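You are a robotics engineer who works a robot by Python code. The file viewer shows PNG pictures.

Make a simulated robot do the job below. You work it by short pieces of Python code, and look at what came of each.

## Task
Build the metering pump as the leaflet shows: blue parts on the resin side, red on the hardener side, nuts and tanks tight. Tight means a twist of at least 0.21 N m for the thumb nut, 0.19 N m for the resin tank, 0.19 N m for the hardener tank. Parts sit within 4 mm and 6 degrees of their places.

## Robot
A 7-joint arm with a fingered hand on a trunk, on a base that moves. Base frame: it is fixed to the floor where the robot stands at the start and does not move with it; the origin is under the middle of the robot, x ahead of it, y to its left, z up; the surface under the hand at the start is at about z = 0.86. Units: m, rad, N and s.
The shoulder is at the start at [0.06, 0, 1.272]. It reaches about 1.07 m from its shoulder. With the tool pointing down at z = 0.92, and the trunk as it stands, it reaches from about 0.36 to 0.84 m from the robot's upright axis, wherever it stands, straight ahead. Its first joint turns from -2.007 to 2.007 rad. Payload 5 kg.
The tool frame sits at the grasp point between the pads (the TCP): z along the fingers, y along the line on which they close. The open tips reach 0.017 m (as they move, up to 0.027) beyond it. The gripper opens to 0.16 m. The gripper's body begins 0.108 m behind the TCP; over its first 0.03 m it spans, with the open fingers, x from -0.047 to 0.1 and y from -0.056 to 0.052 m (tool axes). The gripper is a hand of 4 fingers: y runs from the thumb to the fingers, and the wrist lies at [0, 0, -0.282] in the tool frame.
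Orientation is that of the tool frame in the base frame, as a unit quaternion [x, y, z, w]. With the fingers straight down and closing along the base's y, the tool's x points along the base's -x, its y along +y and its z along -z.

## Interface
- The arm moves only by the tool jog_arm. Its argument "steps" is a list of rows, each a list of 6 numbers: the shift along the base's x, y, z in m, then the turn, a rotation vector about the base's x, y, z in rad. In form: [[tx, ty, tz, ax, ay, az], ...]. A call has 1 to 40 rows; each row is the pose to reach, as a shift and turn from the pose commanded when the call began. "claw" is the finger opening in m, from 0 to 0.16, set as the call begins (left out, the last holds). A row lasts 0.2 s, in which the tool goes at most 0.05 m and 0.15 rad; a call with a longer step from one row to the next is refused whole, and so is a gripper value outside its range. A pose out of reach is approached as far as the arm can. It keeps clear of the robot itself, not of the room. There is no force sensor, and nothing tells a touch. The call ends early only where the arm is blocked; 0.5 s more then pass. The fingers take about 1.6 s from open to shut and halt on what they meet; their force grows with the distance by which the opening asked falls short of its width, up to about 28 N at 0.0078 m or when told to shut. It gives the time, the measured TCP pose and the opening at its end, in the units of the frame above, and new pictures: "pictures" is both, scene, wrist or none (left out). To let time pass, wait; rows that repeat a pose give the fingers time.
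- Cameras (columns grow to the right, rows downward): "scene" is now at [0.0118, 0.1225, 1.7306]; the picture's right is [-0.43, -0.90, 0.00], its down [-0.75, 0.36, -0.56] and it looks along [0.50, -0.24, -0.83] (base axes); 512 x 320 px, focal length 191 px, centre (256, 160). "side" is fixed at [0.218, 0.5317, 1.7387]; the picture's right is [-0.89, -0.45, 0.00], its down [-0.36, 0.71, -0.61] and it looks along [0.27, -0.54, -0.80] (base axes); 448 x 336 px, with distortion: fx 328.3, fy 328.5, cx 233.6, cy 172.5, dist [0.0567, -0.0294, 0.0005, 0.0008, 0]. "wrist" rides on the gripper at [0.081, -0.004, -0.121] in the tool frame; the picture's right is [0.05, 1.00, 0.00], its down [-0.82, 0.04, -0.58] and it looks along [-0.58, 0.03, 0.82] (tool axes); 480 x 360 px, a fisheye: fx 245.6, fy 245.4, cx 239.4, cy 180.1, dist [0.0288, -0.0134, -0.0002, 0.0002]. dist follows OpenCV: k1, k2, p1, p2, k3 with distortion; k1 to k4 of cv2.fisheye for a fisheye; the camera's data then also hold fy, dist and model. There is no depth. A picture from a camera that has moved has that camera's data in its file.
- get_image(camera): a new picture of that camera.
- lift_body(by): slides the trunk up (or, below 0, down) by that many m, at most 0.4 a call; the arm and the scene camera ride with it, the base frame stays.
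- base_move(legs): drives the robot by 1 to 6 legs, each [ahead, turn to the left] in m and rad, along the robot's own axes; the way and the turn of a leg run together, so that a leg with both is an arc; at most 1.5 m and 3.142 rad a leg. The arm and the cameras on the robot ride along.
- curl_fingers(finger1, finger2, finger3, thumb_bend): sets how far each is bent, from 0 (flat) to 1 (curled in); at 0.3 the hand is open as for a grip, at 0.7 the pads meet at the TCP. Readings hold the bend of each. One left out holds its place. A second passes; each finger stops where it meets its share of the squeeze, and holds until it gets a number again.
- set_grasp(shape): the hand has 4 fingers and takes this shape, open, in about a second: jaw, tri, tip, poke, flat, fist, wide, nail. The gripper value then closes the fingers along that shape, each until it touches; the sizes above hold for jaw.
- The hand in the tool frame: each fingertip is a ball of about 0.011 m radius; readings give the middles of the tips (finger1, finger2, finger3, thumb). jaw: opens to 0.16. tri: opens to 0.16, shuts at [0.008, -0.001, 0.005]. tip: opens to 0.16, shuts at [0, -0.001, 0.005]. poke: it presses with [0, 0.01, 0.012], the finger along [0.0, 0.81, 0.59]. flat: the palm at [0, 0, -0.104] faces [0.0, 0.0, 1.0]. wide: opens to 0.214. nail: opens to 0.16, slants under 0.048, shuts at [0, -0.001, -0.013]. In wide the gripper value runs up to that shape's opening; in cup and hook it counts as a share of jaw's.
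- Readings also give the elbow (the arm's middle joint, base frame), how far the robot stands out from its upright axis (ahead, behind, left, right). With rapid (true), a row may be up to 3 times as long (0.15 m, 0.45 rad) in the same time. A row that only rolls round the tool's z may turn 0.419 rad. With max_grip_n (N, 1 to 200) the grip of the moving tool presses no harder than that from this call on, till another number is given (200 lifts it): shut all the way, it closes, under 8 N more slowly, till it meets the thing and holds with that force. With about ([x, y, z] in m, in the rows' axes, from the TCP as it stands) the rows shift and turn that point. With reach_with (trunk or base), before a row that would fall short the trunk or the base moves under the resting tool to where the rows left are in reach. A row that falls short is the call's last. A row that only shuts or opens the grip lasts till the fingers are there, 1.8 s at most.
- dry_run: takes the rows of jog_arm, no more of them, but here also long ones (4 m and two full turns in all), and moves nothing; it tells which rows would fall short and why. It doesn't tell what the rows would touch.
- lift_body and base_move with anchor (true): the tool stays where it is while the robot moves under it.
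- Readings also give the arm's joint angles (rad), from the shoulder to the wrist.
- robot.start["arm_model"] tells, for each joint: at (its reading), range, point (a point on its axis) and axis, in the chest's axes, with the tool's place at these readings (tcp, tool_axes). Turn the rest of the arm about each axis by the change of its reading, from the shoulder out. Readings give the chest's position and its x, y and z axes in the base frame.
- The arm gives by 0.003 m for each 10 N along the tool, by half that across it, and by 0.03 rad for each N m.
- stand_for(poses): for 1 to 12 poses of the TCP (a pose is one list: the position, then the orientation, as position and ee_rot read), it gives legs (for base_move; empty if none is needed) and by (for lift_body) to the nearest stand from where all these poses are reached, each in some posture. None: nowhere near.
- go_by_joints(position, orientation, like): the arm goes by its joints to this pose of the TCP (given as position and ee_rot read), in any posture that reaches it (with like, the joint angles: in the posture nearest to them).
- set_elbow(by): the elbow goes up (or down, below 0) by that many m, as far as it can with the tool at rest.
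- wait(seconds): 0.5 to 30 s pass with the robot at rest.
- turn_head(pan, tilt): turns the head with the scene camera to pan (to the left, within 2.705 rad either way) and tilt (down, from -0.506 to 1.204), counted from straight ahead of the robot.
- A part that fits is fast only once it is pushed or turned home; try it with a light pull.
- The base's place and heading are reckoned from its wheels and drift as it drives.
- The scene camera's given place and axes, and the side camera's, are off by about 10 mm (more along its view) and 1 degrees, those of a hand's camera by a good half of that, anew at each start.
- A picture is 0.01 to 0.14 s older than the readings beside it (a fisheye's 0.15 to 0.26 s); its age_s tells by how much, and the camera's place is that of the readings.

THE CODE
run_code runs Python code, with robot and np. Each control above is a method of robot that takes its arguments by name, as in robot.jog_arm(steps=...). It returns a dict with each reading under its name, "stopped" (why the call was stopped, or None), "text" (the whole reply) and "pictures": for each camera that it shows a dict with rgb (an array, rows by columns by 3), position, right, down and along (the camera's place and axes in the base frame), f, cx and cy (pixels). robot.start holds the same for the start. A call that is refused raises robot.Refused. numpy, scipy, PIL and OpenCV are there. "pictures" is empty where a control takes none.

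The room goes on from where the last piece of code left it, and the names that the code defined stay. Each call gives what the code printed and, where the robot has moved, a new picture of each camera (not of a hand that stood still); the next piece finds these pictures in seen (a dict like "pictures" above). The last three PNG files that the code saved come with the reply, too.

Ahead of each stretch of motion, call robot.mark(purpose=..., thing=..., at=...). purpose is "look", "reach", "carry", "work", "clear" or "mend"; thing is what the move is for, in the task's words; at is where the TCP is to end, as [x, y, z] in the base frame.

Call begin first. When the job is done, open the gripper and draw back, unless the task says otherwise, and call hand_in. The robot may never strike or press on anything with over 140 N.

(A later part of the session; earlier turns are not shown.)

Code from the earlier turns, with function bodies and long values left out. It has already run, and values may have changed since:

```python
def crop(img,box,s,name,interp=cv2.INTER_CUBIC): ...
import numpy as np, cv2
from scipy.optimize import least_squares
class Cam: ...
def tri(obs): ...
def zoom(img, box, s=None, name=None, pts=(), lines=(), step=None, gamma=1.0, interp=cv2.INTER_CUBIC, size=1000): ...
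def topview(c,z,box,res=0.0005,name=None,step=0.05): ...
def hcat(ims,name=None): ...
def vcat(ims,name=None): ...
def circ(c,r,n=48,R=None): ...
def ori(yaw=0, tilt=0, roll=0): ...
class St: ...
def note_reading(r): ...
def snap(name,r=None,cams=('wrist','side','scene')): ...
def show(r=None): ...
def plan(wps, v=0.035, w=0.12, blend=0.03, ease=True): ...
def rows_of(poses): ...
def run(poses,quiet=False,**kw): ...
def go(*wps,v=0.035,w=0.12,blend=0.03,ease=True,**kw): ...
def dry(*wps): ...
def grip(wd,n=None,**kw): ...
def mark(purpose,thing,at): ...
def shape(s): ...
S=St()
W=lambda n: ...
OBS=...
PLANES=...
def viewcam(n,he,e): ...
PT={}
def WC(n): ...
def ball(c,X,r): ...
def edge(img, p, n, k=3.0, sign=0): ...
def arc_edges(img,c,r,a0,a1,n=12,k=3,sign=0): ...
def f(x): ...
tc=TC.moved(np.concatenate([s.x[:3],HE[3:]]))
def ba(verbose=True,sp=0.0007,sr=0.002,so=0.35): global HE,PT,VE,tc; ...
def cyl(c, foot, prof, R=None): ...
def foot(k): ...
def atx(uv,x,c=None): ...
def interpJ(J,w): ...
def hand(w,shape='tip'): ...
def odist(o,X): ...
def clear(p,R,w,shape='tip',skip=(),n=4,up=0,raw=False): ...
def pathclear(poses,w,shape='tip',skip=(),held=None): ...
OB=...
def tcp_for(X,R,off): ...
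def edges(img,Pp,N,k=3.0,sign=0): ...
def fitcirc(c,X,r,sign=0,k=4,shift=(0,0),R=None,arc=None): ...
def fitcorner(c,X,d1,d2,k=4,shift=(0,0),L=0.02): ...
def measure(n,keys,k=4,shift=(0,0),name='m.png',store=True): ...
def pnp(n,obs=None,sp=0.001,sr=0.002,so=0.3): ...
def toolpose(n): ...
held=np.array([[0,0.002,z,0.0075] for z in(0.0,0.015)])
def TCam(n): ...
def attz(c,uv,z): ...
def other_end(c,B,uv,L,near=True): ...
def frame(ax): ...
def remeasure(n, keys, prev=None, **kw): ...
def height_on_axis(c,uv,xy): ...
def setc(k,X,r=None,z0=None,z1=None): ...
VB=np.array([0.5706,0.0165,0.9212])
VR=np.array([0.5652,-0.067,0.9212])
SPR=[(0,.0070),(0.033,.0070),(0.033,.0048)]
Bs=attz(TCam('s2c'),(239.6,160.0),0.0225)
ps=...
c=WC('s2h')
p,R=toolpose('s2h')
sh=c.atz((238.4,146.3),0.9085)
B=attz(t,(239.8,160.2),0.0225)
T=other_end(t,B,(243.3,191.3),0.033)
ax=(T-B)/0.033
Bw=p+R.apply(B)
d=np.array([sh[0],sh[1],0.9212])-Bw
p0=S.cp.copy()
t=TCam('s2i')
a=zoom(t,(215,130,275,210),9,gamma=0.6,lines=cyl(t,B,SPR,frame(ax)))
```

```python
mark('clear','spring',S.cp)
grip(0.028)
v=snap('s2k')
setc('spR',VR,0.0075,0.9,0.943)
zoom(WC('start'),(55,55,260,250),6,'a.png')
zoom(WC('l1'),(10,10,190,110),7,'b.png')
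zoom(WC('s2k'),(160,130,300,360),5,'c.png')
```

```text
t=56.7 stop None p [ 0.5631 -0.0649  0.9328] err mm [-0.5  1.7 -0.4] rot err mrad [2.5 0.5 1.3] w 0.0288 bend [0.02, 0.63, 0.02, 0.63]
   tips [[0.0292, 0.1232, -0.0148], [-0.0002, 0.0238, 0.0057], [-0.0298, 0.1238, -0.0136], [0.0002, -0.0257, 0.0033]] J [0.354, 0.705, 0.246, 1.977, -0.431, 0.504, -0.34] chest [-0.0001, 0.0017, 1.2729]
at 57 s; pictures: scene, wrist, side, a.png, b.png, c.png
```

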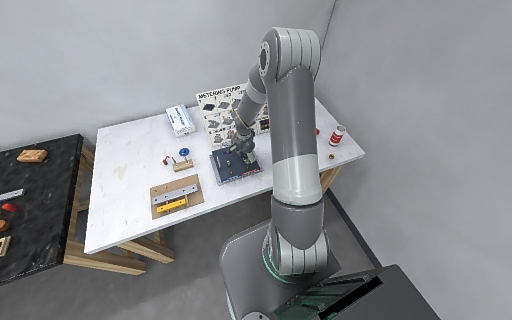

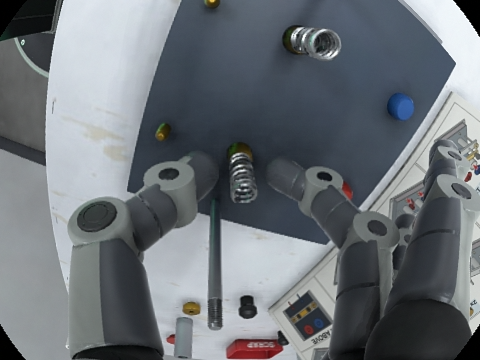

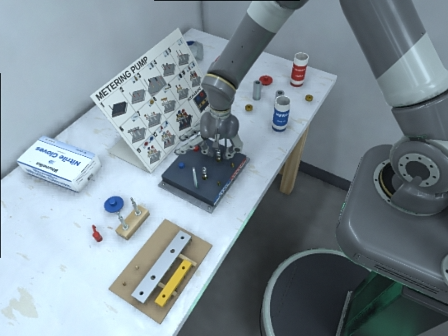

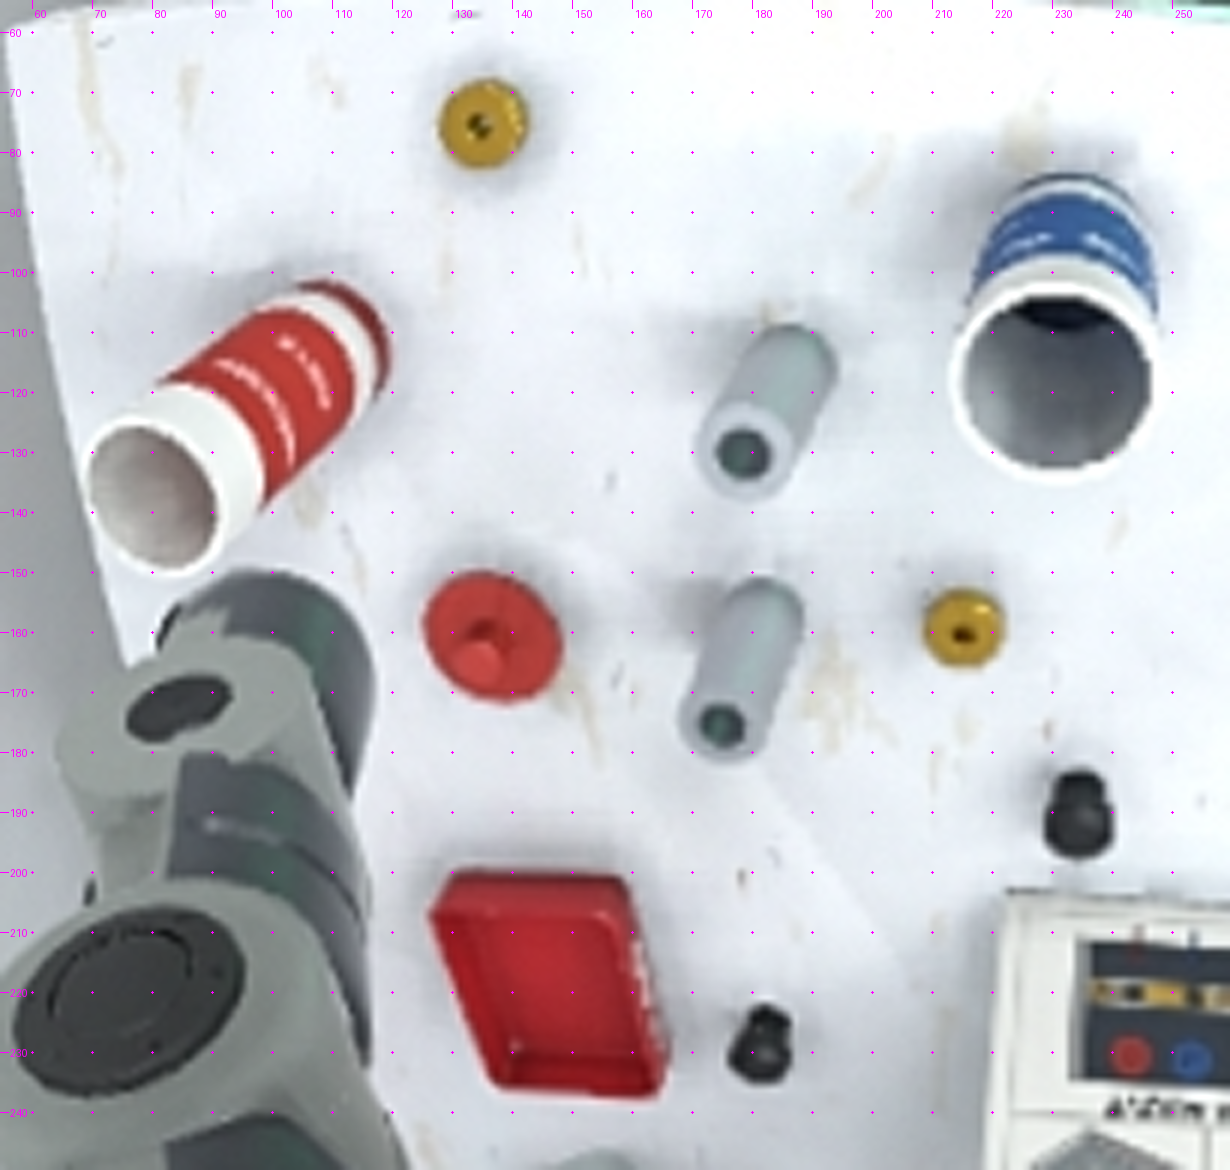

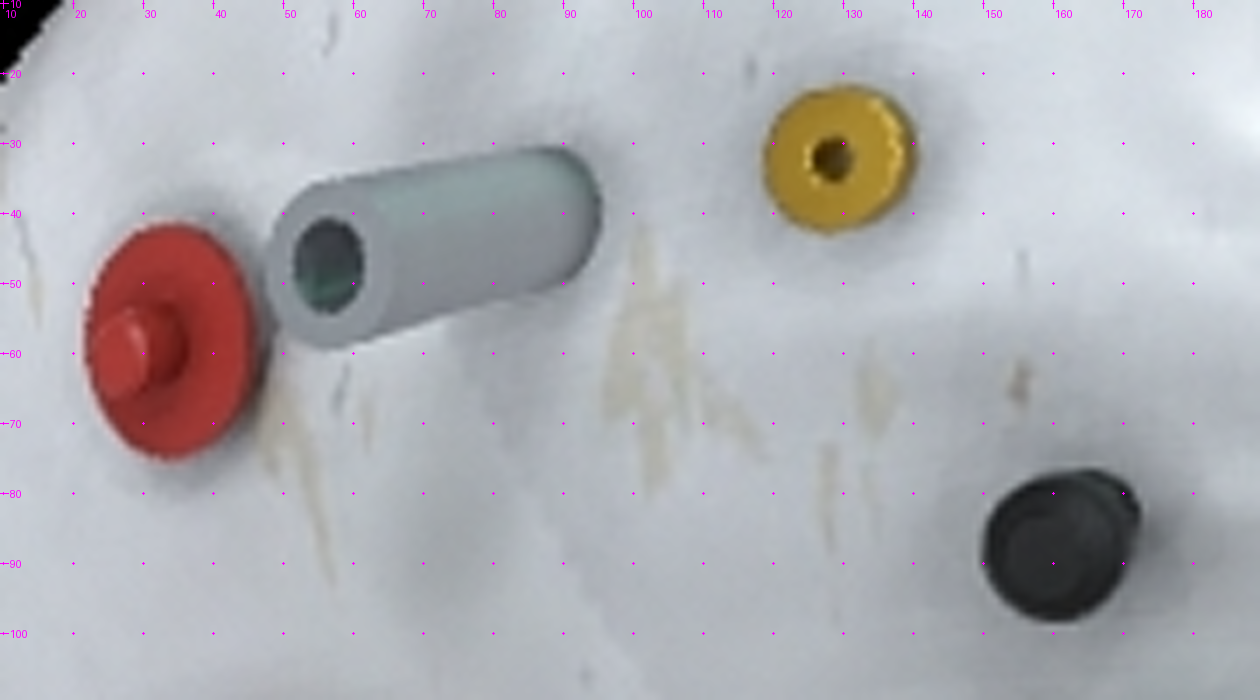

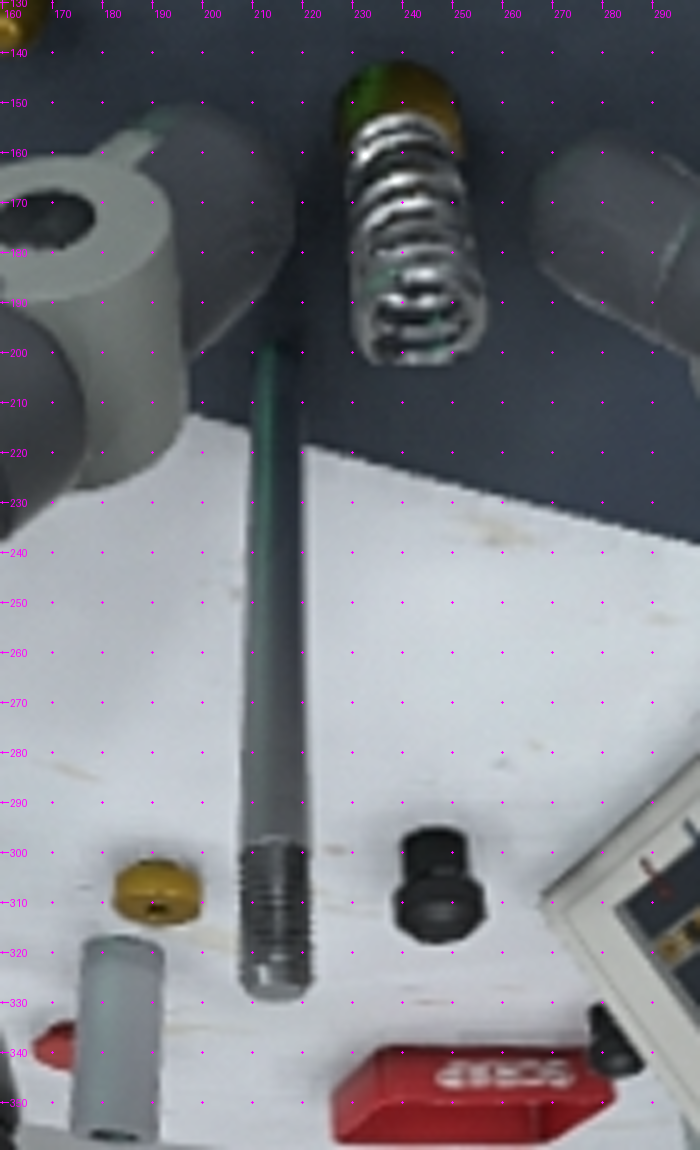

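```python
remeasure('s2k',['cBR','pB','cBB','cFR'],'s2h',name=None,k=5)
s0,l1=WC('start'),WC('l1')
BA_=tri([(s0,(175.0,175.4)),(l1,(56.5,47.4))]); print('barrel far top',BA_)
N1=tri([(s0,(215.1,160.2)),(l1,(128.3,32.3)),(WC('s2k'),(190.9,310.9))]); print('nut1 top',N1)
LR=tri([(s0,(134.6,164.7)),(l1,(26.3,60.3))]); print('red lid knob top',LR)
K1=tri([(s0,(234.4,193.0)),(l1,(159.0,89.0)),(WC('s2k'),(247,314))]); print('knob1 top',K1)
zt=BA_[0][2]
print('barrel near',s0.atz((178.6,130.0),zt),'nut2',s0.atz((134.5,75.5),N1[0][2]),'knob2',s0.atz((181.3,231.5),K1[0][2]))
BF=np.array([*BA_[0][:2],0.861]); BN=s0.atz((178.6,130.0),zt); BN[2]=0.861
BAR=[(0,.014),(zt-.861,.014),(zt-.861,.008)]
TB=s0.atz((231.3,96.5),0.861); TR=s0.atz((108.5,112.5),0.861); print('tanks',TB,TR)
TP=[(0,.025),(0.113,.027),(0.113,.024)]
NP=[(0,.014),(N1[0][2]-.861,.014),(N1[0][2]-.861,.004)]
L=lambda c:cyl(c,BF,BAR)+cyl(c,BN,BAR)+cyl(c,TB,TP)+cyl(c,TR,TP)+cyl(c,[*N1[0][:2],.861],NP)
zoom(s0,(55,55,260,200),6,'a.png',lines=L(s0))
zoom(l1,(10,10,190,110),7,'b.png',lines=L(l1))
```

```text
cBR [325.6 244.6] d [ 0.3 -1.1] r 0.0000 res 0.13 con 68
pB [405.4 109.1] d [0.2 1.4] r 0.0078 res 0.09 con 16
cBB [455.8  63.1] d [-1.2  1. ] r 0.0000 res 0.04 con 111
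cFR [125.9 193.1] d [2. 2.] r 0.0000 res 0.15 con 51
pnp s2k e [-0.6  1.1 -1.2 -0.4 -4.1 -1.6] sd [0.3 0.3 0.3 1.7 2.4 1.3] res {'cBR': [0.3, 0.7], 'pB': [-0.6, -0.2], 'cBB': [0.3, 0.1], 'cFR': [0.1, -0.5]}
  true tcp [ 0.5624 -0.0655  0.9305] true-cmd mm [-1.2  1.1 -2.7] rot mrad [ 3.2 -1.7 -1.8]
barrel far top (array([ 0.5986, -0.4509,  0.932 ]), [[0.1, -0.1], [-0.0, 0.0]])
nut1 top (array([ 0.5962, -0.374 ,  0.8706]), [[-0.1, -0.3], [-0.0, -0.3], [0.6, 0.1]])
red lid knob top (array([ 0.6051, -0.5596,  0.8855]), [[-0.2, 0.2], [0.1, -0.1]])
knob1 top (array([ 0.6762, -0.3296,  0.8856]), [[-0.4, 0.2], [-0.1, -0.8], [0.9, 0.0]])
barrel near [ 0.4984 -0.4342  0.932 ] nut2 [ 0.4057 -0.5333  0.8706] knob2 [ 0.8166 -0.4708  0.8856]
tanks [ 0.4545 -0.3416  0.861 ] [ 0.4851 -0.6121  0.861 ]
at 57 s; pictures: a.png, b.png
```

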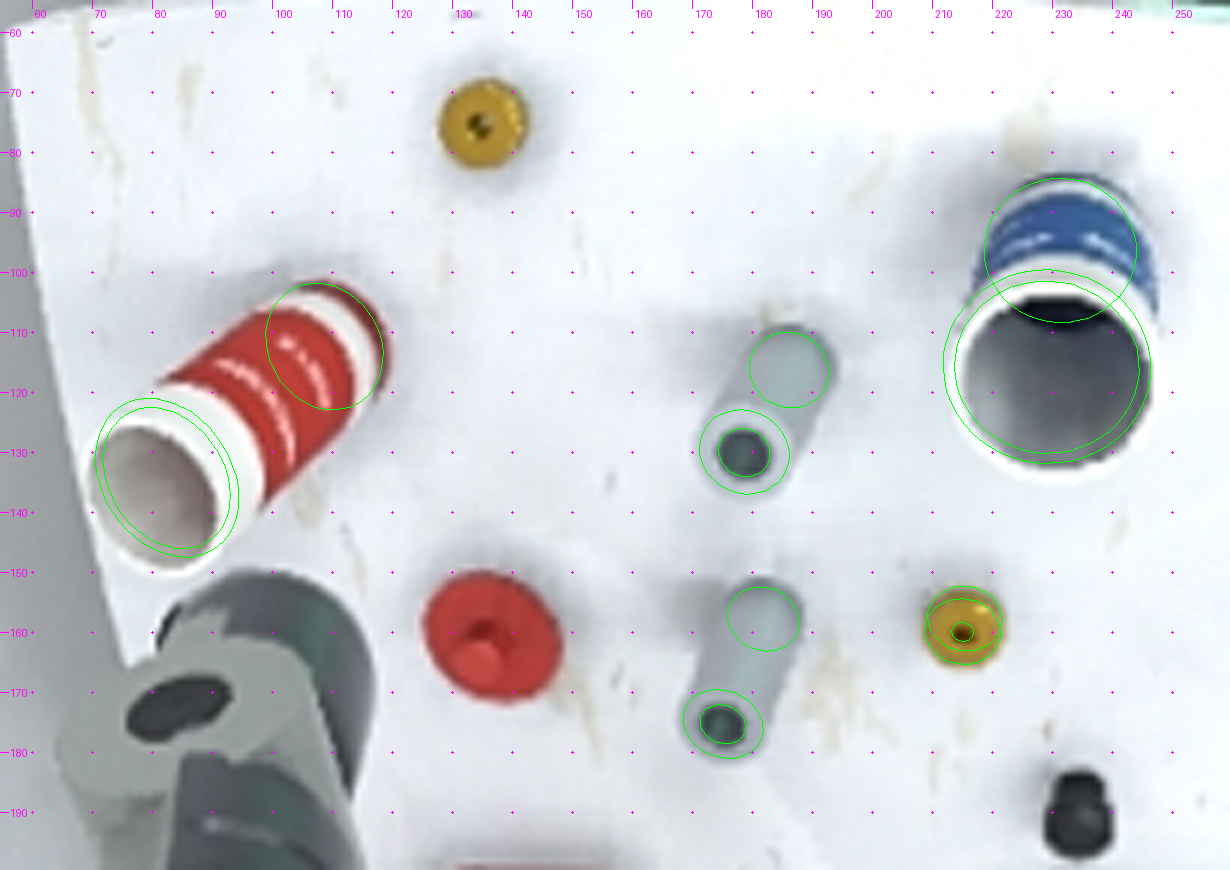

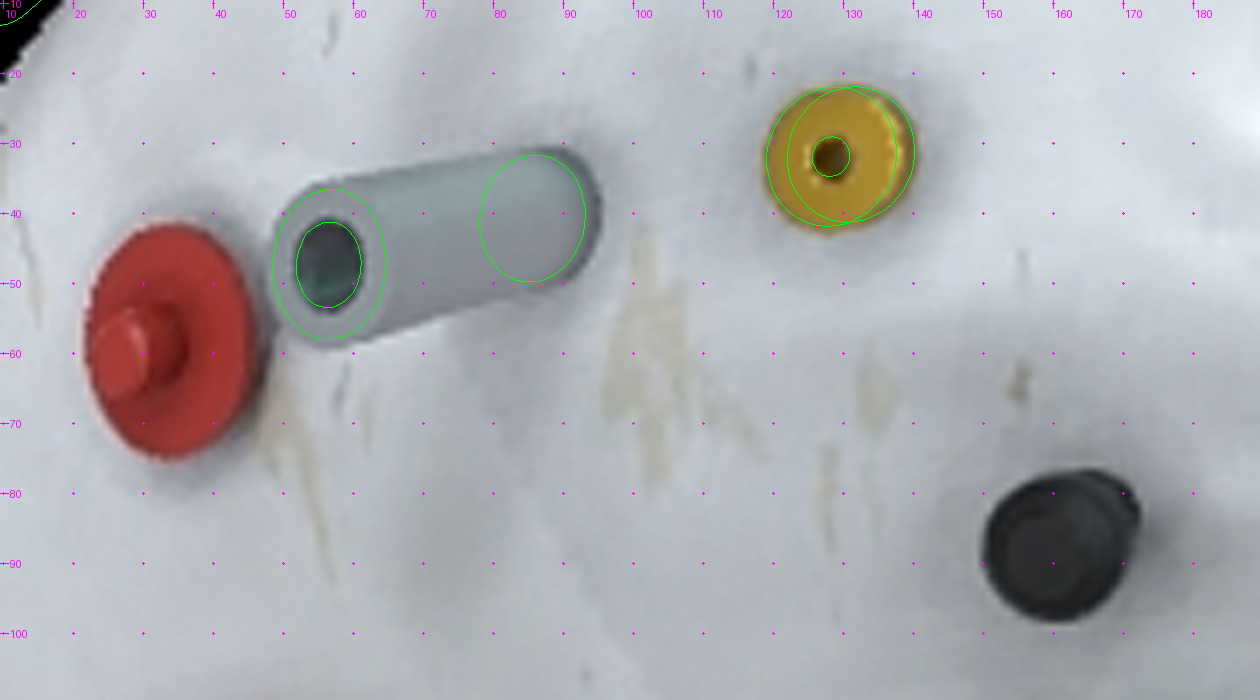

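```python
ZT=0.8585
BF[2]=ZT; BN[2]=ZT; BAR=[(0,.015),(0.074,.015),(0.074,.0085)]
setc('barF',BF,0.015,0.86,0.933); setc('barN',BN,0.015,0.86,0.933)
setc('tankB',[0.4555,-0.340],0.028,0.86,0.982); setc('tankR',[0.486,-0.612],0.028,0.86,0.982)
setc('nut1',[0.5962,-0.374],0.015,0.86,0.871); setc('nut2',[0.4057,-0.5333],0.015,0.86,0.871)
setc('knob1',[0.6762,-0.3296],0.013,0.86,0.887); setc('knob2',[0.8166,-0.4708],0.013,0.86,0.887)
setc('lidR',[0.6051,-0.5596],0.03,0.86,0.87); setc('lidRk',[0.6051,-0.5596],0.009,0.86,0.886)
OB['tray']=('b',0.785,-0.565,0.065,0.045,-3.6,0.86,0.89); OB['table']=('b',0.75,0,0.4,0.8,-3.6,0.8,0.859)
R=ori(-72,0,-2.7); p=tcp_for(BF+[0,0,0.056],R,[0,0.0,0.0045])+[0,0,0.001]
print(clear(p,R,0.045,skip=('barF',),n=5,up=0.06))
ps=plan([(S.cp+[0,0,0.105],None),([0.585,-0.25,1.04],R),(p+[0,0.01,0.085],R),(p+[0,0,0.04],R),(p,R)],v=0.038,blend=0.025)
print(pathclear(ps,0.045,skip=('barF',)))
dry((p,R))
mark('reach','barrel',p)
run(ps,claw=0.046)
v=snap('b1g'); c=WC('b1g')
zoom(c,(170,100,310,230),8,'a.png',lines=cyl(c,BF,BAR),pts=[tc.proj([0,0.001,0.0045])])
```

```text
barN/th 32 table/th_tip 42 leaflet/f1_tip 50 knob1/f1_tip 58 nut1/f2_tip 64
spR/f2_tip@0 11 nipR/th_tip@0 16 vRs/f2_tip@0 19 base/th_tip@0 24 vR/f2_tip@0 25 of 18 rows
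every row is in reach
fingertips at the last pose, as now bent (base frame): [[0.705, -0.384, 0.939], [0.621, -0.443, 0.915], [0.724, -0.441, 0.939], [0.573, -0.458, 0.914]]
t=60.8 stop None p [ 0.5967 -0.4497  0.9189] err mm [-1.7  1.2 -1.1] rot err mrad [-1.5 -1.8  4. ] w 0.0462 bend [0.03, 0.59, 0.01, 0.58]
   tips [[0.0304, 0.1216, -0.0134], [-0.0005, 0.0328, 0.0063], [-0.0301, 0.1251, -0.0153], [0.0003, -0.0353, 0.0041]] J [0.845, 1.108, 0.239, 1.154, -0.503, 1.028, -1.187] chest [-0.0002, 0.0017, 1.2734]
at 61 s; pictures: scene, wrist, side, a.png
```

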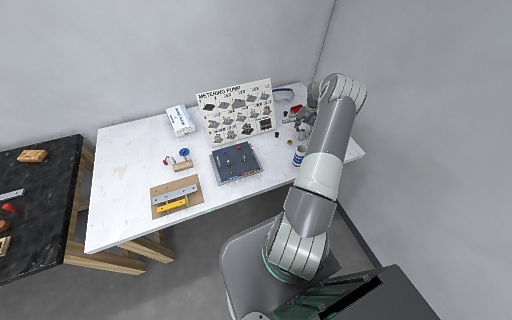

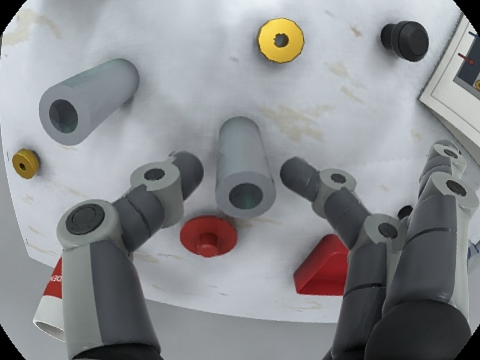

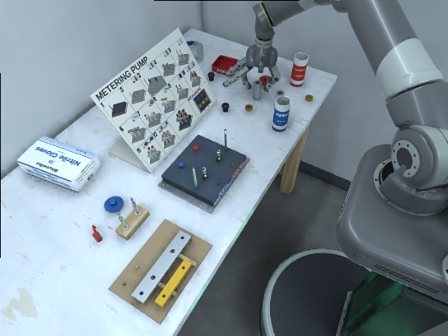

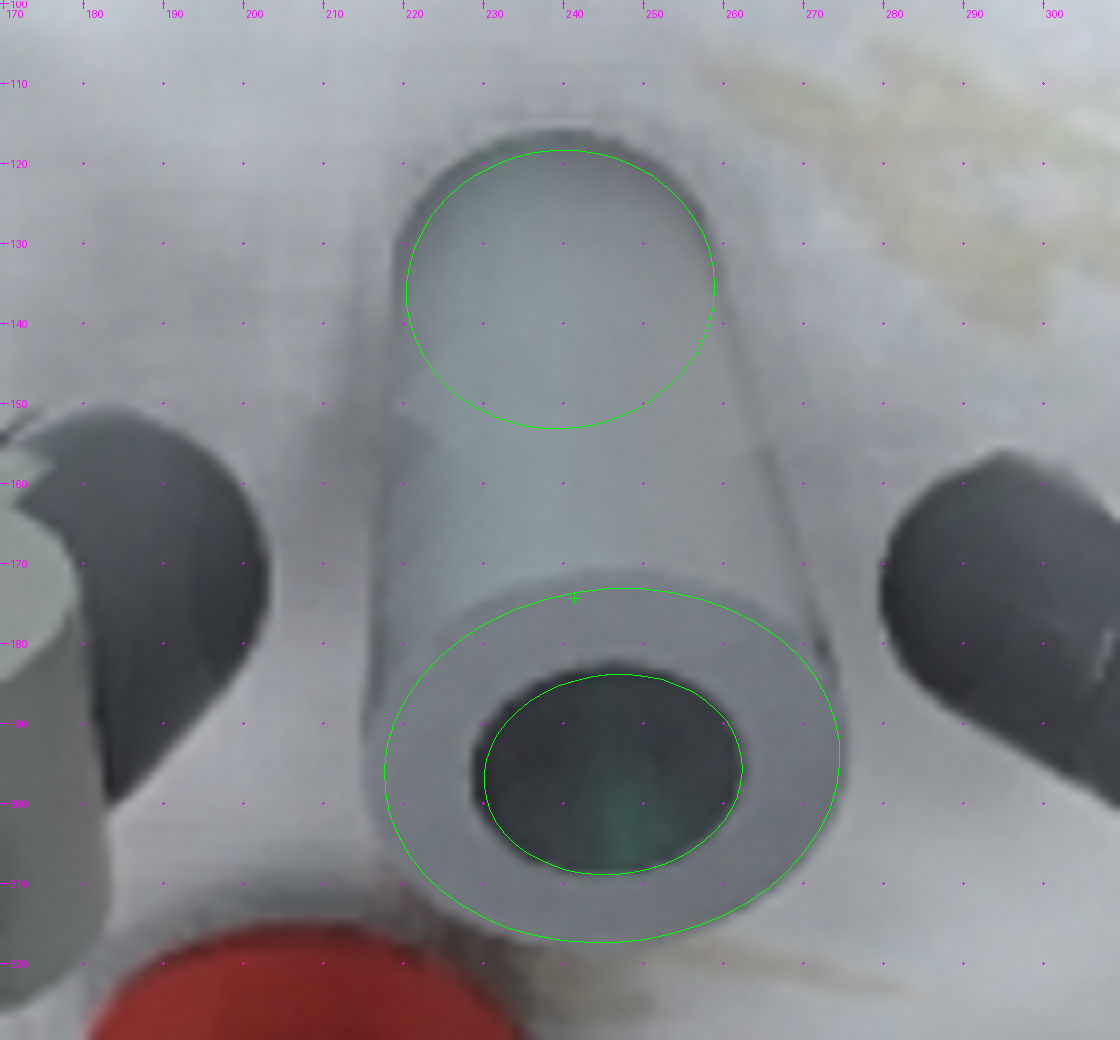

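```python
grip(0.024,12)
v=snap('b1c'); t=TCam('b1c'); c=WC('b1c')
zoom(t,(170,100,310,230),8,'a.png',pts=[tc.proj([0,0.001,0.0045])])
zoom(WC('b1g'),(0,0,480,260),None,'b.png',size=1440)
```

```text
t=62.3 stop None p [ 0.5967 -0.4496  0.9186] err mm [-1.7  1.3 -1.4] rot err mrad [-1.5 -1.8  4. ] w 0.0287 bend [0.14, 0.64, 0.11, 0.63]
   tips [[0.0299, 0.1093, -0.0032], [0.0005, 0.0229, 0.0057], [-0.03, 0.1135, -0.0067], [-0.0001, -0.0267, 0.0031]] J [0.846, 1.108, 0.241, 1.155, -0.503, 1.026, -1.187] chest [0.0, 0.0015, 1.2734]
at 62 s; pictures: scene, wrist, side, a.png, b.png
```

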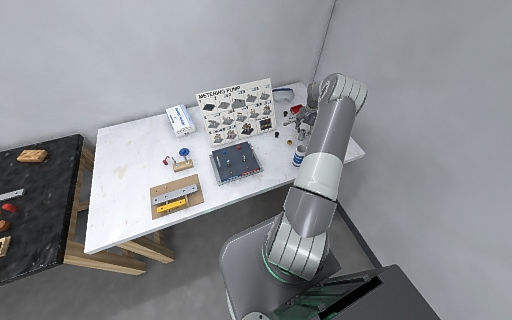

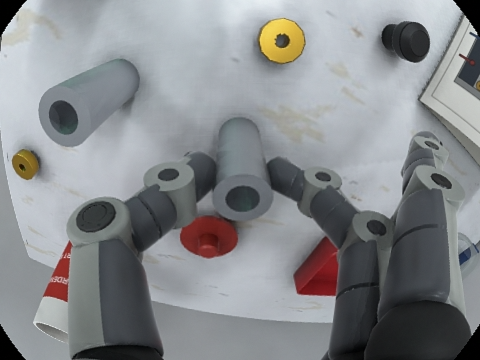

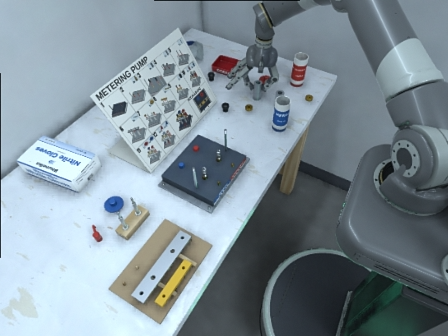

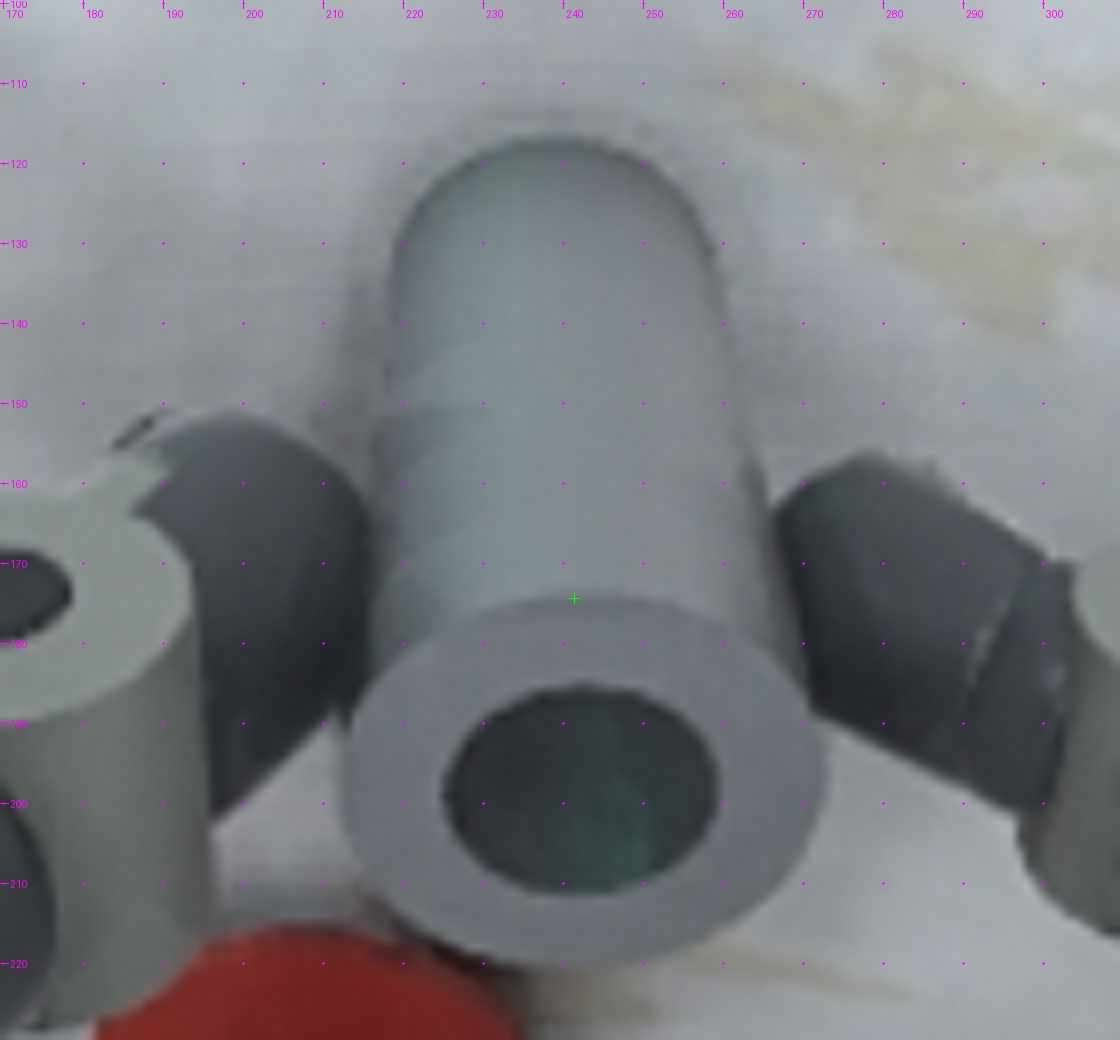

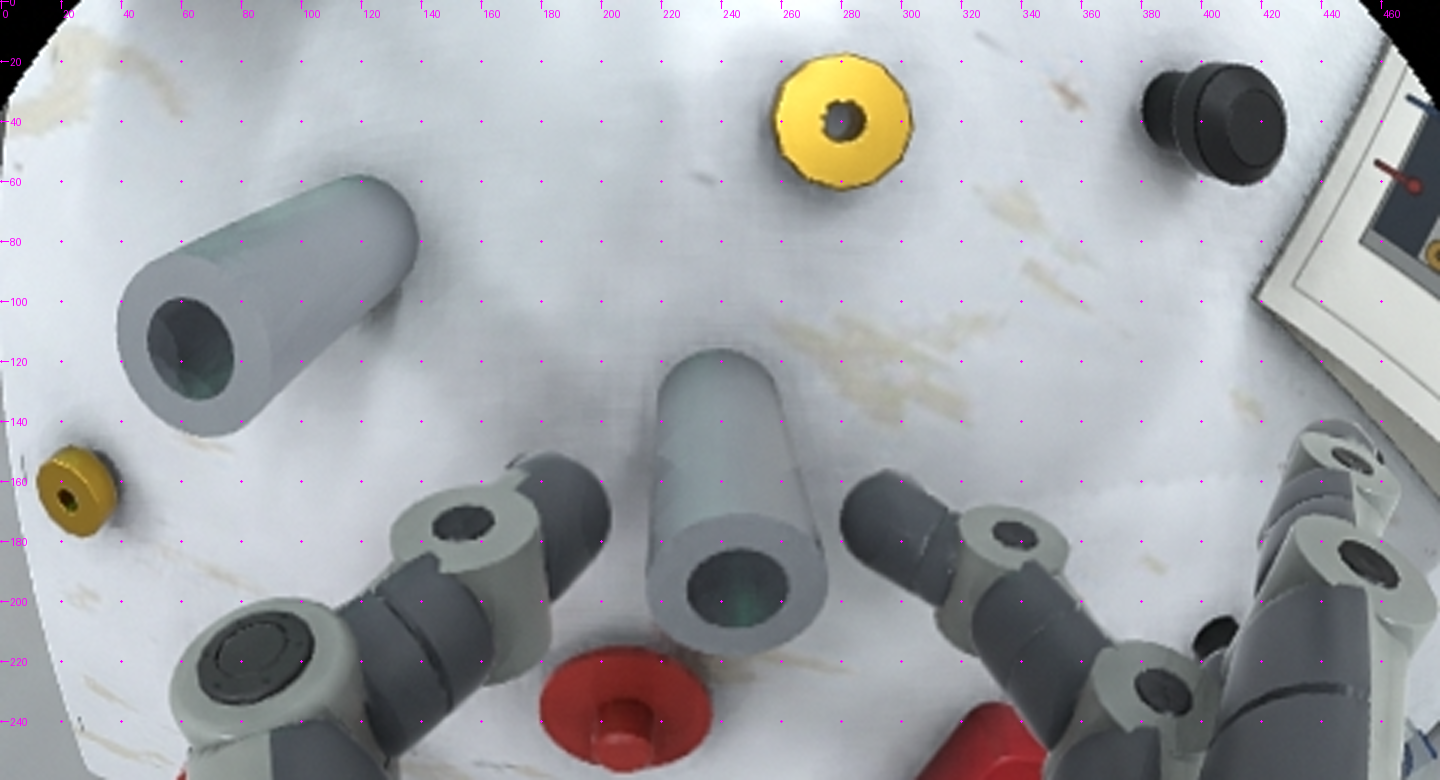

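```python
lib5=r'''
def rev_points(c,B,ax,els):
    # els: ('top',h,r) full circle, ('near',h,r) arc facing the camera, ('far',h,r), ('side',h0,h1,r[,which])
    F=frame(ax); ax=F[:,2]; v=c.pos-B; v=v-ax*(v@ax); D=np.linalg.norm(v); e1=v/D; e2=np.cross(ax,e1); Ps=[];Ts=[]
    for e in els:
        if e[0] in('top','near','far'):
            _,h,r=e[:3]; lim=np.arccos(min(r/D,1)) if D>r else np.pi
            a=np.linspace(0,2*np.pi,28,endpoint=False) if e[0]=='top' else np.linspace(-lim*0.9,lim*0.9,16) if e[0]=='near' else np.linspace(lim*1.1,2*np.pi-lim*1.1,18)
            u=np.cos(a)[:,None]*e1+np.sin(a)[:,None]*e2; Ps.append(B+ax*h+r*u); Ts.append(np.cross(ax,u))
        else:
            _,h0,h1,r=e[:4]; lim=np.arccos(min(r/D,1))
            for sg in ((-1,1) if len(e)<5 else (e[4],)):
                u=np.cos(lim)*e1+sg*np.sin(lim)*e2; hs=np.linspace(h0,h1,10)[:,None]; Ps.append(B+ax*hs+r*u); Ts.append(np.tile(ax,(10,1)))
    Ps=np.vstack(Ps); Ts=np.vstack(Ts); U=c.proj(Ps); T=c.proj(Ps+Ts*1e-4)-U; T/=np.linalg.norm(T,axis=1)[:,None]
    return U,np.stack([T[:,1],-T[:,0]],1)
def fitmodel(fun,x0,sig,imgs,ks=(4,2.5,1.5,1.5),mincon=2.0):
    # fun(x) -> list of (U,N), one for each picture
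    x=np.array(x0,float); sig=np.array(sig,float)
    for k in ks:
        tg=[]
        for (U,N),im in zip(fun(x),imgs):
            d,mx=edges(im,U,N,k); w=np.minimum(mx/8,1)*(mx>mincon); tg.append((U+N*d[:,None],N,w))
        f=lambda y:np.concatenate([(((U-E)*N).sum(1)*w/0.4) for (U,_),(E,N,w) in zip(fun(y),tg)]+[(y-x0)/sig])
        s=least_squares(f,x,x_scale=np.minimum(sig,0.01),loss='cauchy',f_scale=1.2); x=s.x
    sd=np.sqrt(np.diag(np.linalg.pinv(s.jac.T@s.jac)))
    return x,sd,tg,float(np.median(abs(s.fun[:-len(x)]))*0.4)
def fit_rev(c,B,ax,els,sig=(0.005,0.005,0.003,0.1,0.1),ks=(4,2.5,1.5,1.5),name=None,box=None,gamma=0.8):
    ax=np.array(ax,float); sg=np.sign(ax[2]); x0=np.r_[B,ax[:2]/abs(ax[2])]
    un=lambda x:np.r_[x[3:5],sg]/np.linalg.norm(np.r_[x[3:5],sg])
    x,sd,tg,res=fitmodel(lambda x:[rev_points(c,x[:3],un(x),els)],x0,sig,[c.rgb],ks)
    print('fit B',x[:3],'ax',un(x),'sd',np.round(sd*1000,1),'res %.2f'%res)
    im=None
    if name is not None:
        U=rev_points(c,x[:3],un(x),els)[0]; box=box or (U[:,0].min()-12,U[:,1].min()-12,U[:,0].max()+12,U[:,1].max()+12)
        im=dots(c,box,U,name or None,gamma)
    return x[:3],un(x),im
def dots(c,box,U,name=None,gamma=0.8,size=800):
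    return zoom(c,box,None,name,lines=[[u+[-.15,0],u+[.15,0],u+[0,.15],u+[0,-.15]] for u in U],gamma=gamma,size=size)
'''
open('lib5.py','w').write(lib5); exec(lib5)
c=WC('b1g')
o={}
for k,X,r,sg in(('barF',BF+[0,0,.074],.009,1),('barN',BN+[0,0,.074],.009,1),('nut1',N1[0],.0045,1),('nut2',np.array([0.4057,-0.5333,0.8706]),.0045,1)):
    q=fitcirc(c,X,r,sg,4); print(k,q,c.proj(X)); o[k]=tuple(q[0])
o.update(knob1=(417.6,41.8),lidR=(206.8,250.2),leafR=(417.5,98.5))
OBS['b1g']=o
OBS['start'].update(barF=(175.0,175.4),barN=(178.6,130.0),nut1=(215.1,160.2),nut2=(134.5,75.5),lidR=(134.6,164.7),knob1=(234.4,193.0),leafR=(222.6,203.2))
OBS['l1'].update(barF=(56.5,47.4),nut1=(128.3,32.3),lidR=(26.3,60.3),knob1=(159.0,89.0))
OBS['s2k'].update(nut1=(190.9,310.9),leafR=(267.6,309.6))
PLANES.update(bar=['barF','barN'],nut=['nut1','nut2'])
for n in('v2h','v2k'): OBS[n].pop('sR',None)
OBS['s1i'].pop('sB',None); OBS['s2g'].pop('b2',None)
import time; t0=time.time()
ba(sp=0.001,sr=0.0025); print(time.time()-t0)
```

```text
barF (array([245.4654, 196.3475]), np.float64(0.008945748875020362), 0.07227716330027957, 30.630260467529297) [246.2435 196.8844]
barN (array([ 62.6198, 116.2492]), np.float64(0.008949906329947702), 0.06278392417105821, 48.962669372558594) [ 63.6976 117.5637]
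nut1 (array([280.7726,  39.9019]), np.float64(0.0047636830220900124), 0.25205095919131926, 69.85530853271484) [279.6163  41.7086]
nut2 (array([ 22.0885, 166.3204]), np.float64(0.004093618338413722), 0.0771157206545878, 44.796932220458984) [ 23.7104 166.3071]
HE [ 0.096  -2.7099  5.4657 -0.4106 -7.4903  7.724 ] sd [0.4937 0.8644 1.1262 1.3836 1.3505 1.1924]
l2 [ 0.6 -0.3 -1.  -1.3  1.4 -1.5] {'cBR': [0.6, -0.5], 'kB': [0.0, 1.0]}
l1 [-0.5  0.1  2.   2.6 -0.1 -1.2] {}
start [ 0.3  0.4  0.3  0.5 -0.1 -1.4] {'knob1': [0.2, 1.1]}
v1 [-1.1 -0.8  0.2 -3.9 -0.5  0.5] {'pB': [-0.7, 0.6]}
v1g [ 0.4 -0.   0.7 -0.   0.3 -1.4] {}
v1c [ 0.2  0.   0.  -0.2  0.1 -0.4] {}
v1h [-0.2 -0.2  0.2  0.5 -1.4 -0.4] {}
v1i [ 0.6 -0.5 -0.4 -0.2  0.   0.7] {}
v1j [-0.1  0.6 -0.   0.2  0.7 -0.6] {}
v1k [ 0.5 -0.1 -1.6  0.1  0.1 -0. ] {}
v2g [-0.7  0.1  2.9  0.2  0.6  0. ] {}
v2c [ 0.5 -0.8 -0.8 -0.1 -0.2 -0.6] {}
v2h [ 0.6  0.8 -0.9  0.4 -0.4  0. ] {}
v2k [-0.6  0.2 -0.3  0.2  0.1  0.5] {}
s1g [ 0.4  0.5  0.9 -0.9  0.4  1.7] {}
s1c [-0.6  0.4 -0.6  0.8 -0.3  0.4] {}
s1h [ 0.3  0.4  1.2 -1.1  0.7  1.5] {}
s1i [-0.4 -0.3 -0.1  0.   0.1 -0.3] {}
s1k [ 0.3 -0.  -0.2  0.2 -0.1 -0.1] {}
s2g [-0.3 -0.6 -0.1 -0.1 -0.   0.7] {}
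s2c [ 0.1  0.3  0.2 -0.2  0.1  0. ] {}
s2h [ 0.7 -0.4 -0.9 -1.1  1.   1.1] {}
s2k [-0.9  0.7 -0.3  0.  -3.1 -1. ] {}
b1g [-0.  -0.5 -0.2 -1.  -0.8  0.7] {}
b1 [0.527  0.2197 0.8844] [0.5 0.5 1.4]
b2 [0.5297 0.2656 0.8844] [0.5 0.5 1.4]
b3 [0.5348 0.3495 0.8844] [0.6 0.6 1.4]
b4 [0.5376 0.3955 0.8844] [0.6 0.6 1.4]
barF [ 0.5979 -0.4502  0.9327] [0.8 0.9 1.6]
barN [ 0.498  -0.4335  0.9327] [0.8 0.8 1.6]
bc1 [0.5064 0.2043 0.8844] [0.5 0.5 1.4]
bc2 [0.5456 0.2019 0.8844] [0.5 0.5 1.4]
bc3 [0.5193 0.4133 0.8844] [0.6 0.6 1.4]
bc4 [0.5582 0.4109 0.8844] [0.6 0.6 1.4]
cBB [0.6969 0.0717 0.8989] [0.6 0.6 1.4]
cBR [ 0.6839 -0.1368  0.8989] [0.6 0.6 1.4]
cFB [0.5037 0.0831 0.8989] [0.5 0.5 1.4]
cFR [ 0.4906 -0.1258  0.8989] [0.6 0.7 1.4]
hB [0.5694 0.0164 0.8989] [0.5 0.5 1.4]
hR [ 0.5643 -0.0671  0.8988] [0.5 0.6 1.4]
kB [0.6138 0.182  0.8661] [0.7 0.6 1.5]
kB2 [0.6283 0.4187 0.8661] [0.8 1.1 1.5]
kF [0.4458 0.1922 0.8661] [0.8 0.9 1.5]
kF2 [0.4606 0.4299 0.8661] [0.8 1.1 1.5]
knob1 [ 0.6755 -0.3277  0.8898] [0.9 0.7 1.7]
leafR [ 0.7275 -0.3581  0.8615] [1.  0.8 1.7]
lidR [ 0.6044 -0.5589  0.8855] [1.  1.6 2. ]
nB [0.5166 0.0198 0.9125] [0.5 0.5 1.4]
nR [ 0.5113 -0.0637  0.9125] [0.5 0.6 1.4]
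nut1 [ 0.5958 -0.3727  0.8723] [0.7 0.7 1.6]
nut2 [ 0.4053 -0.5324  0.8723] [1.  1.1 1.6]
pB [0.6589 0.0119 0.9095] [0.6 0.5 1.4]
pR [ 0.654  -0.073   0.9096] [0.6 0.6 1.4]
sB [0.5725 0.0623 1.    ] [0.5 0.6 1.4]
sR [ 0.5616 -0.1128  1.    ] [0.5 0.6 1.4]
st1 [0.597  0.3464 0.8945] [1.  1.3 2.1]
st2 [0.5996 0.3976 0.8945] [1.1 1.6 2.1]
vt1 [0.5846 0.2234 0.8988] [0.7 0.6 1.5]
vt2 [0.5813 0.2798 0.8988] [0.7 0.7 1.5]
5.607475280761719
at 62 s; pictures: none, as the robot has not moved
```

```python
up=np.array([0,0,1.])
def barels(h,r,ri): return [('top',h,ri),('top',h,r),('near',0,r),('side',0.004,h*0.5,r)]
cs=[WC('b1g'),WC('b1g'),WC('l1')]; ks=['barF','barN','barF']
fun=lambda x:[rev_points(c,PT[k]-up*x[0],up,barels(*x)) for c,k in zip(cs,ks)]
x,sd,tg,res=fitmodel(fun,[0.074,0.0157,0.009],[0.01,0.01,0.01],[c.rgb for c in cs]); print(x,sd,res); BH,BR_,BRI=x
print('table z',PT['barF'][2]-BH)
t=TCam('b1c')
Bb,axb,im=fit_rev(t,[0,0.0,0.058],[0,0.04,-1],barels(BH,BR_,BRI),name='a.png')
VB=PT['hB']+[0.0005,0,0.023]; VR=PT['hR']+[0.0001,0.0001,0.023]
del OB['barF']
R=ori(-72,0,-2.7); p=tcp_for(VB+[0,0,0.022+0.010],R,Bb)+[0.0012,-0.0005,0.0012]
heldb=np.array([[0,0.0,z,0.016] for z in(0.0,0.02,0.044)])
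ps=plan([(S.cp+[0,0,0.08],None),([0.60,-0.33,1.08],R),([p[0]+0.005,p[1]-0.05,1.085],R),(p+[0,0,0.035],R),(p,R)],v=0.034,blend=0.022)
print(pathclear(ps[3:],0.03,held=heldb))
mark('carry','barrel',p-[0,0,0.055])
run(ps)
v=snap('b1h')
measure('b1h',['cBR','pR','pB','sB','cBB','cFB'],k=4,name='b.png'); c=WC('b1h')
zoom(c,(120,0,400,300),4,'c.png',pts=[c.proj(PT[k]) for k in PT if k[0] in 'chpns'],gamma=0.7)
```

```text
[0.0751 0.016  0.0089] [0.0002 0.     0.    ] 0.11242391848742823
table z 0.8576422332603636
fit B [ 0.0005 -0.0006  0.0579] ax [-0.0092  0.0286 -0.9995] sd [0.1 0.1 0.2 2.1 1.5] res 0.11
spB/held@17 10 studB/held@17 27 vBs/held@17 30 studR/held@11 30 vB/held@17 43 of 18 rows
t=67.0 stop None p [0.5686 0.017  1.0122] err mm [-0.7  2.2 -0.8] rot err mrad [ 5.3  0.7 -0.2] w 0.0282 bend [0.24, 0.64, 0.27, 0.63]
   tips [[0.0303, 0.0965, 0.0039], [0.0005, 0.0229, 0.0057], [-0.0299, 0.0945, 0.0039], [-0.0004, -0.0265, 0.0036]] J [0.258, 0.555, 0.335, 1.972, -0.456, 0.71, -0.251] chest [0.0, 0.0017, 1.2733]
cBR [275.6 239.1] d [0.9 0.1] r 0.0000 res 0.07 con 71
pR [277.5 207.2] d [ 0.7 -0.2] r 0.0081 res 0.24 con 18
pB [315.8 150.2] d [0.8 0.6] r 0.0080 res 0.13 con 18
sB [276.4 101.7] d [-0.1 -0.8] r 0.0033 res 0.31 con 17
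cBB [366.6 110.6] d [ 1.1 -0. ] r 0.0000 res 0.05 con 70
cFB [192.6  24.4] d [ 1.2 -1.2] r 0.0000 res 0.11 con 58
at 67 s; pictures: scene, wrist, side, a.png, b.png, c.png
```

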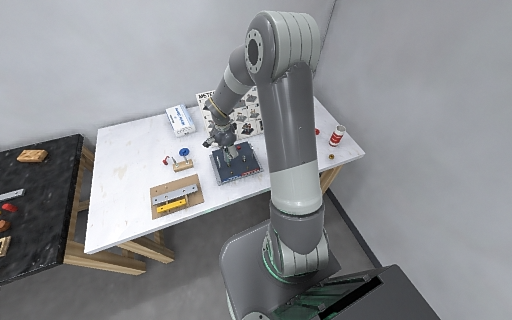

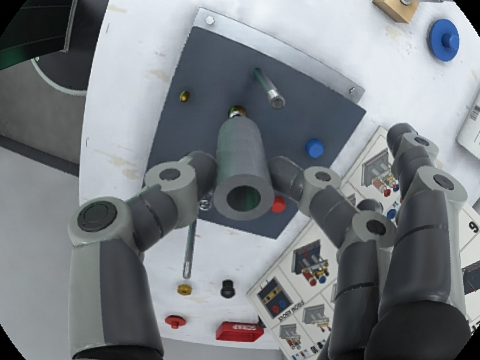

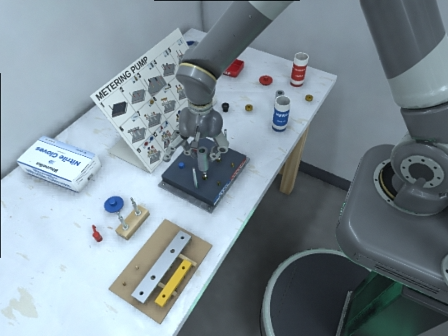

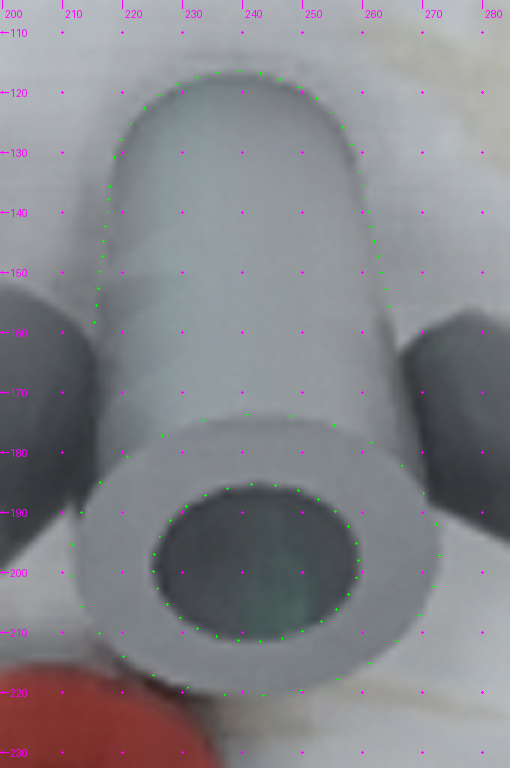

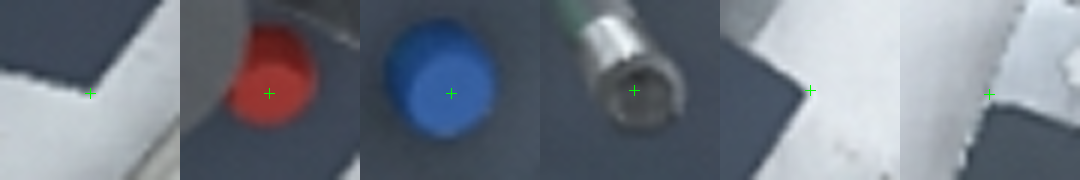

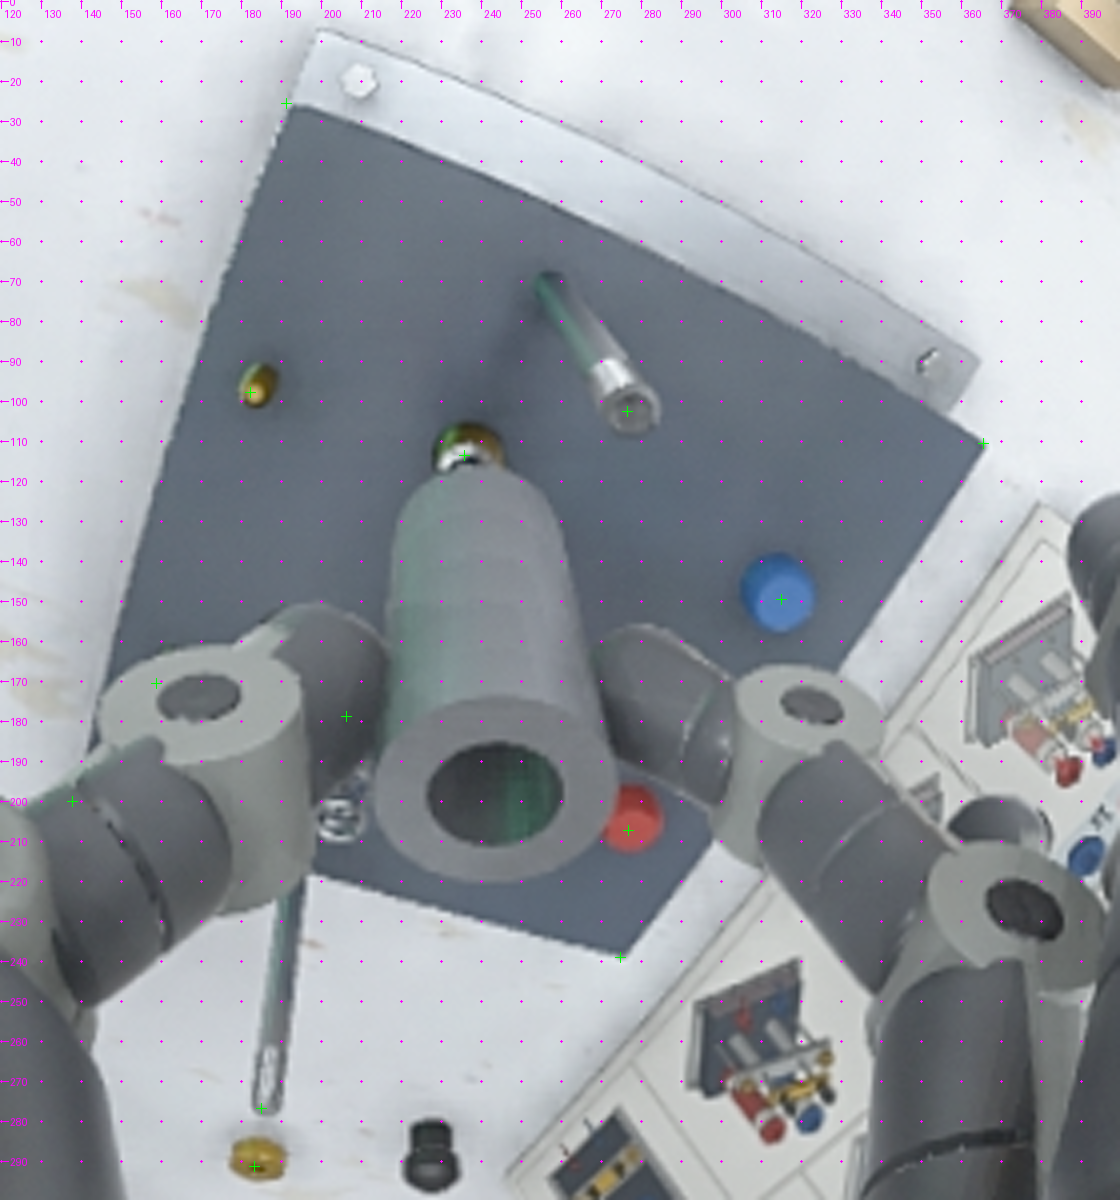

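```python
OBS['b1h'].update(sB=(276.6,102.4),cFB=(192.0,25.6),nB=(183.3,97.9),sR=(186.0,276.8),nut1=(184.0,291.6))
pnp('b1h')
t=TCam('b1h'); Bb,axb,im=fit_rev(t,Bb,axb,barels(BH,BR_,BRI),name='a.png')
p,R=toolpose('b1h'); print('foot',p+R.apply(Bb),'axis',R.apply(axb),'VB',VB,'hB',PT['hB'])
ims=[]
for n in('s2h','s2k'):
    c=WC(n); X=PT['hB']+[0,0,0.043]; q=fitcirc(c,X,0.0071,-1,4); print(n,q,c.atz(q[0],X[2])); ims.append(zoom(c,(270,15,350,70),8,pts=[q[0]],lines=cyl(c,PT['hB']+[0,0,0.010],SPR)+[c.proj(circ(PT['hB'],0.0088))]))
    print(tri([(c,q[0]),(WC('s1k'),(243,191.5))]))
hcat(ims,'b.png')
```

```text
pnp b1h e [-0.3 -0.1  0.  -0.   3.4 -2. ] sd [0.2 0.1 0.3 1.1 1.4 0.8] res {'cBR': [-0.1, 0.1], 'pR': [0.1, 0.3], 'pB': [0.0, -0.6], 'sB': [0.4, 0.0], 'cBB': [-0.4, 0.1], 'cFB': [-0.0, 0.1], 'nB': [-0.3, 0.0], 'sR': [-0.2, 0.0], 'nut1': [0.0, -0.3]}
  true tcp [0.5674 0.0159 1.0122] true-cmd mm [-1.9  1.1 -0.8] rot mrad [8.4 6.3 0.8]
fit B [ 0.0008 -0.0007  0.0582] ax [-0.0142  0.0369 -0.9992] sd [0.2 0.1 0.2 2.4 1.5] res 0.13
foot [0.5687 0.0179 0.954 ] axis [ 0.001  -0.025   0.9997] VB [0.5699 0.0164 0.9219] hB [0.5694 0.0164 0.8989]
s2h (array([311.0708,  38.7555]), np.float64(0.006958143776461565), 0.26000780018077047, 34.93012237548828) [0.5691 0.018  0.9419]
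(array([0.568 , 0.0177, 0.9452]), [[0.0, 0.0], [-0.0, -0.0]])
s2k (array([325.8536,  43.7173]), np.float64(0.0068679124423628515), 0.25197228241356695, 42.0445442199707) [0.5696 0.0183 0.9419]
(array([0.568 , 0.0179, 0.9455]), [[-0.1, -0.1], [0.1, 0.1]])
at 67 s; pictures: a.png, b.png
```

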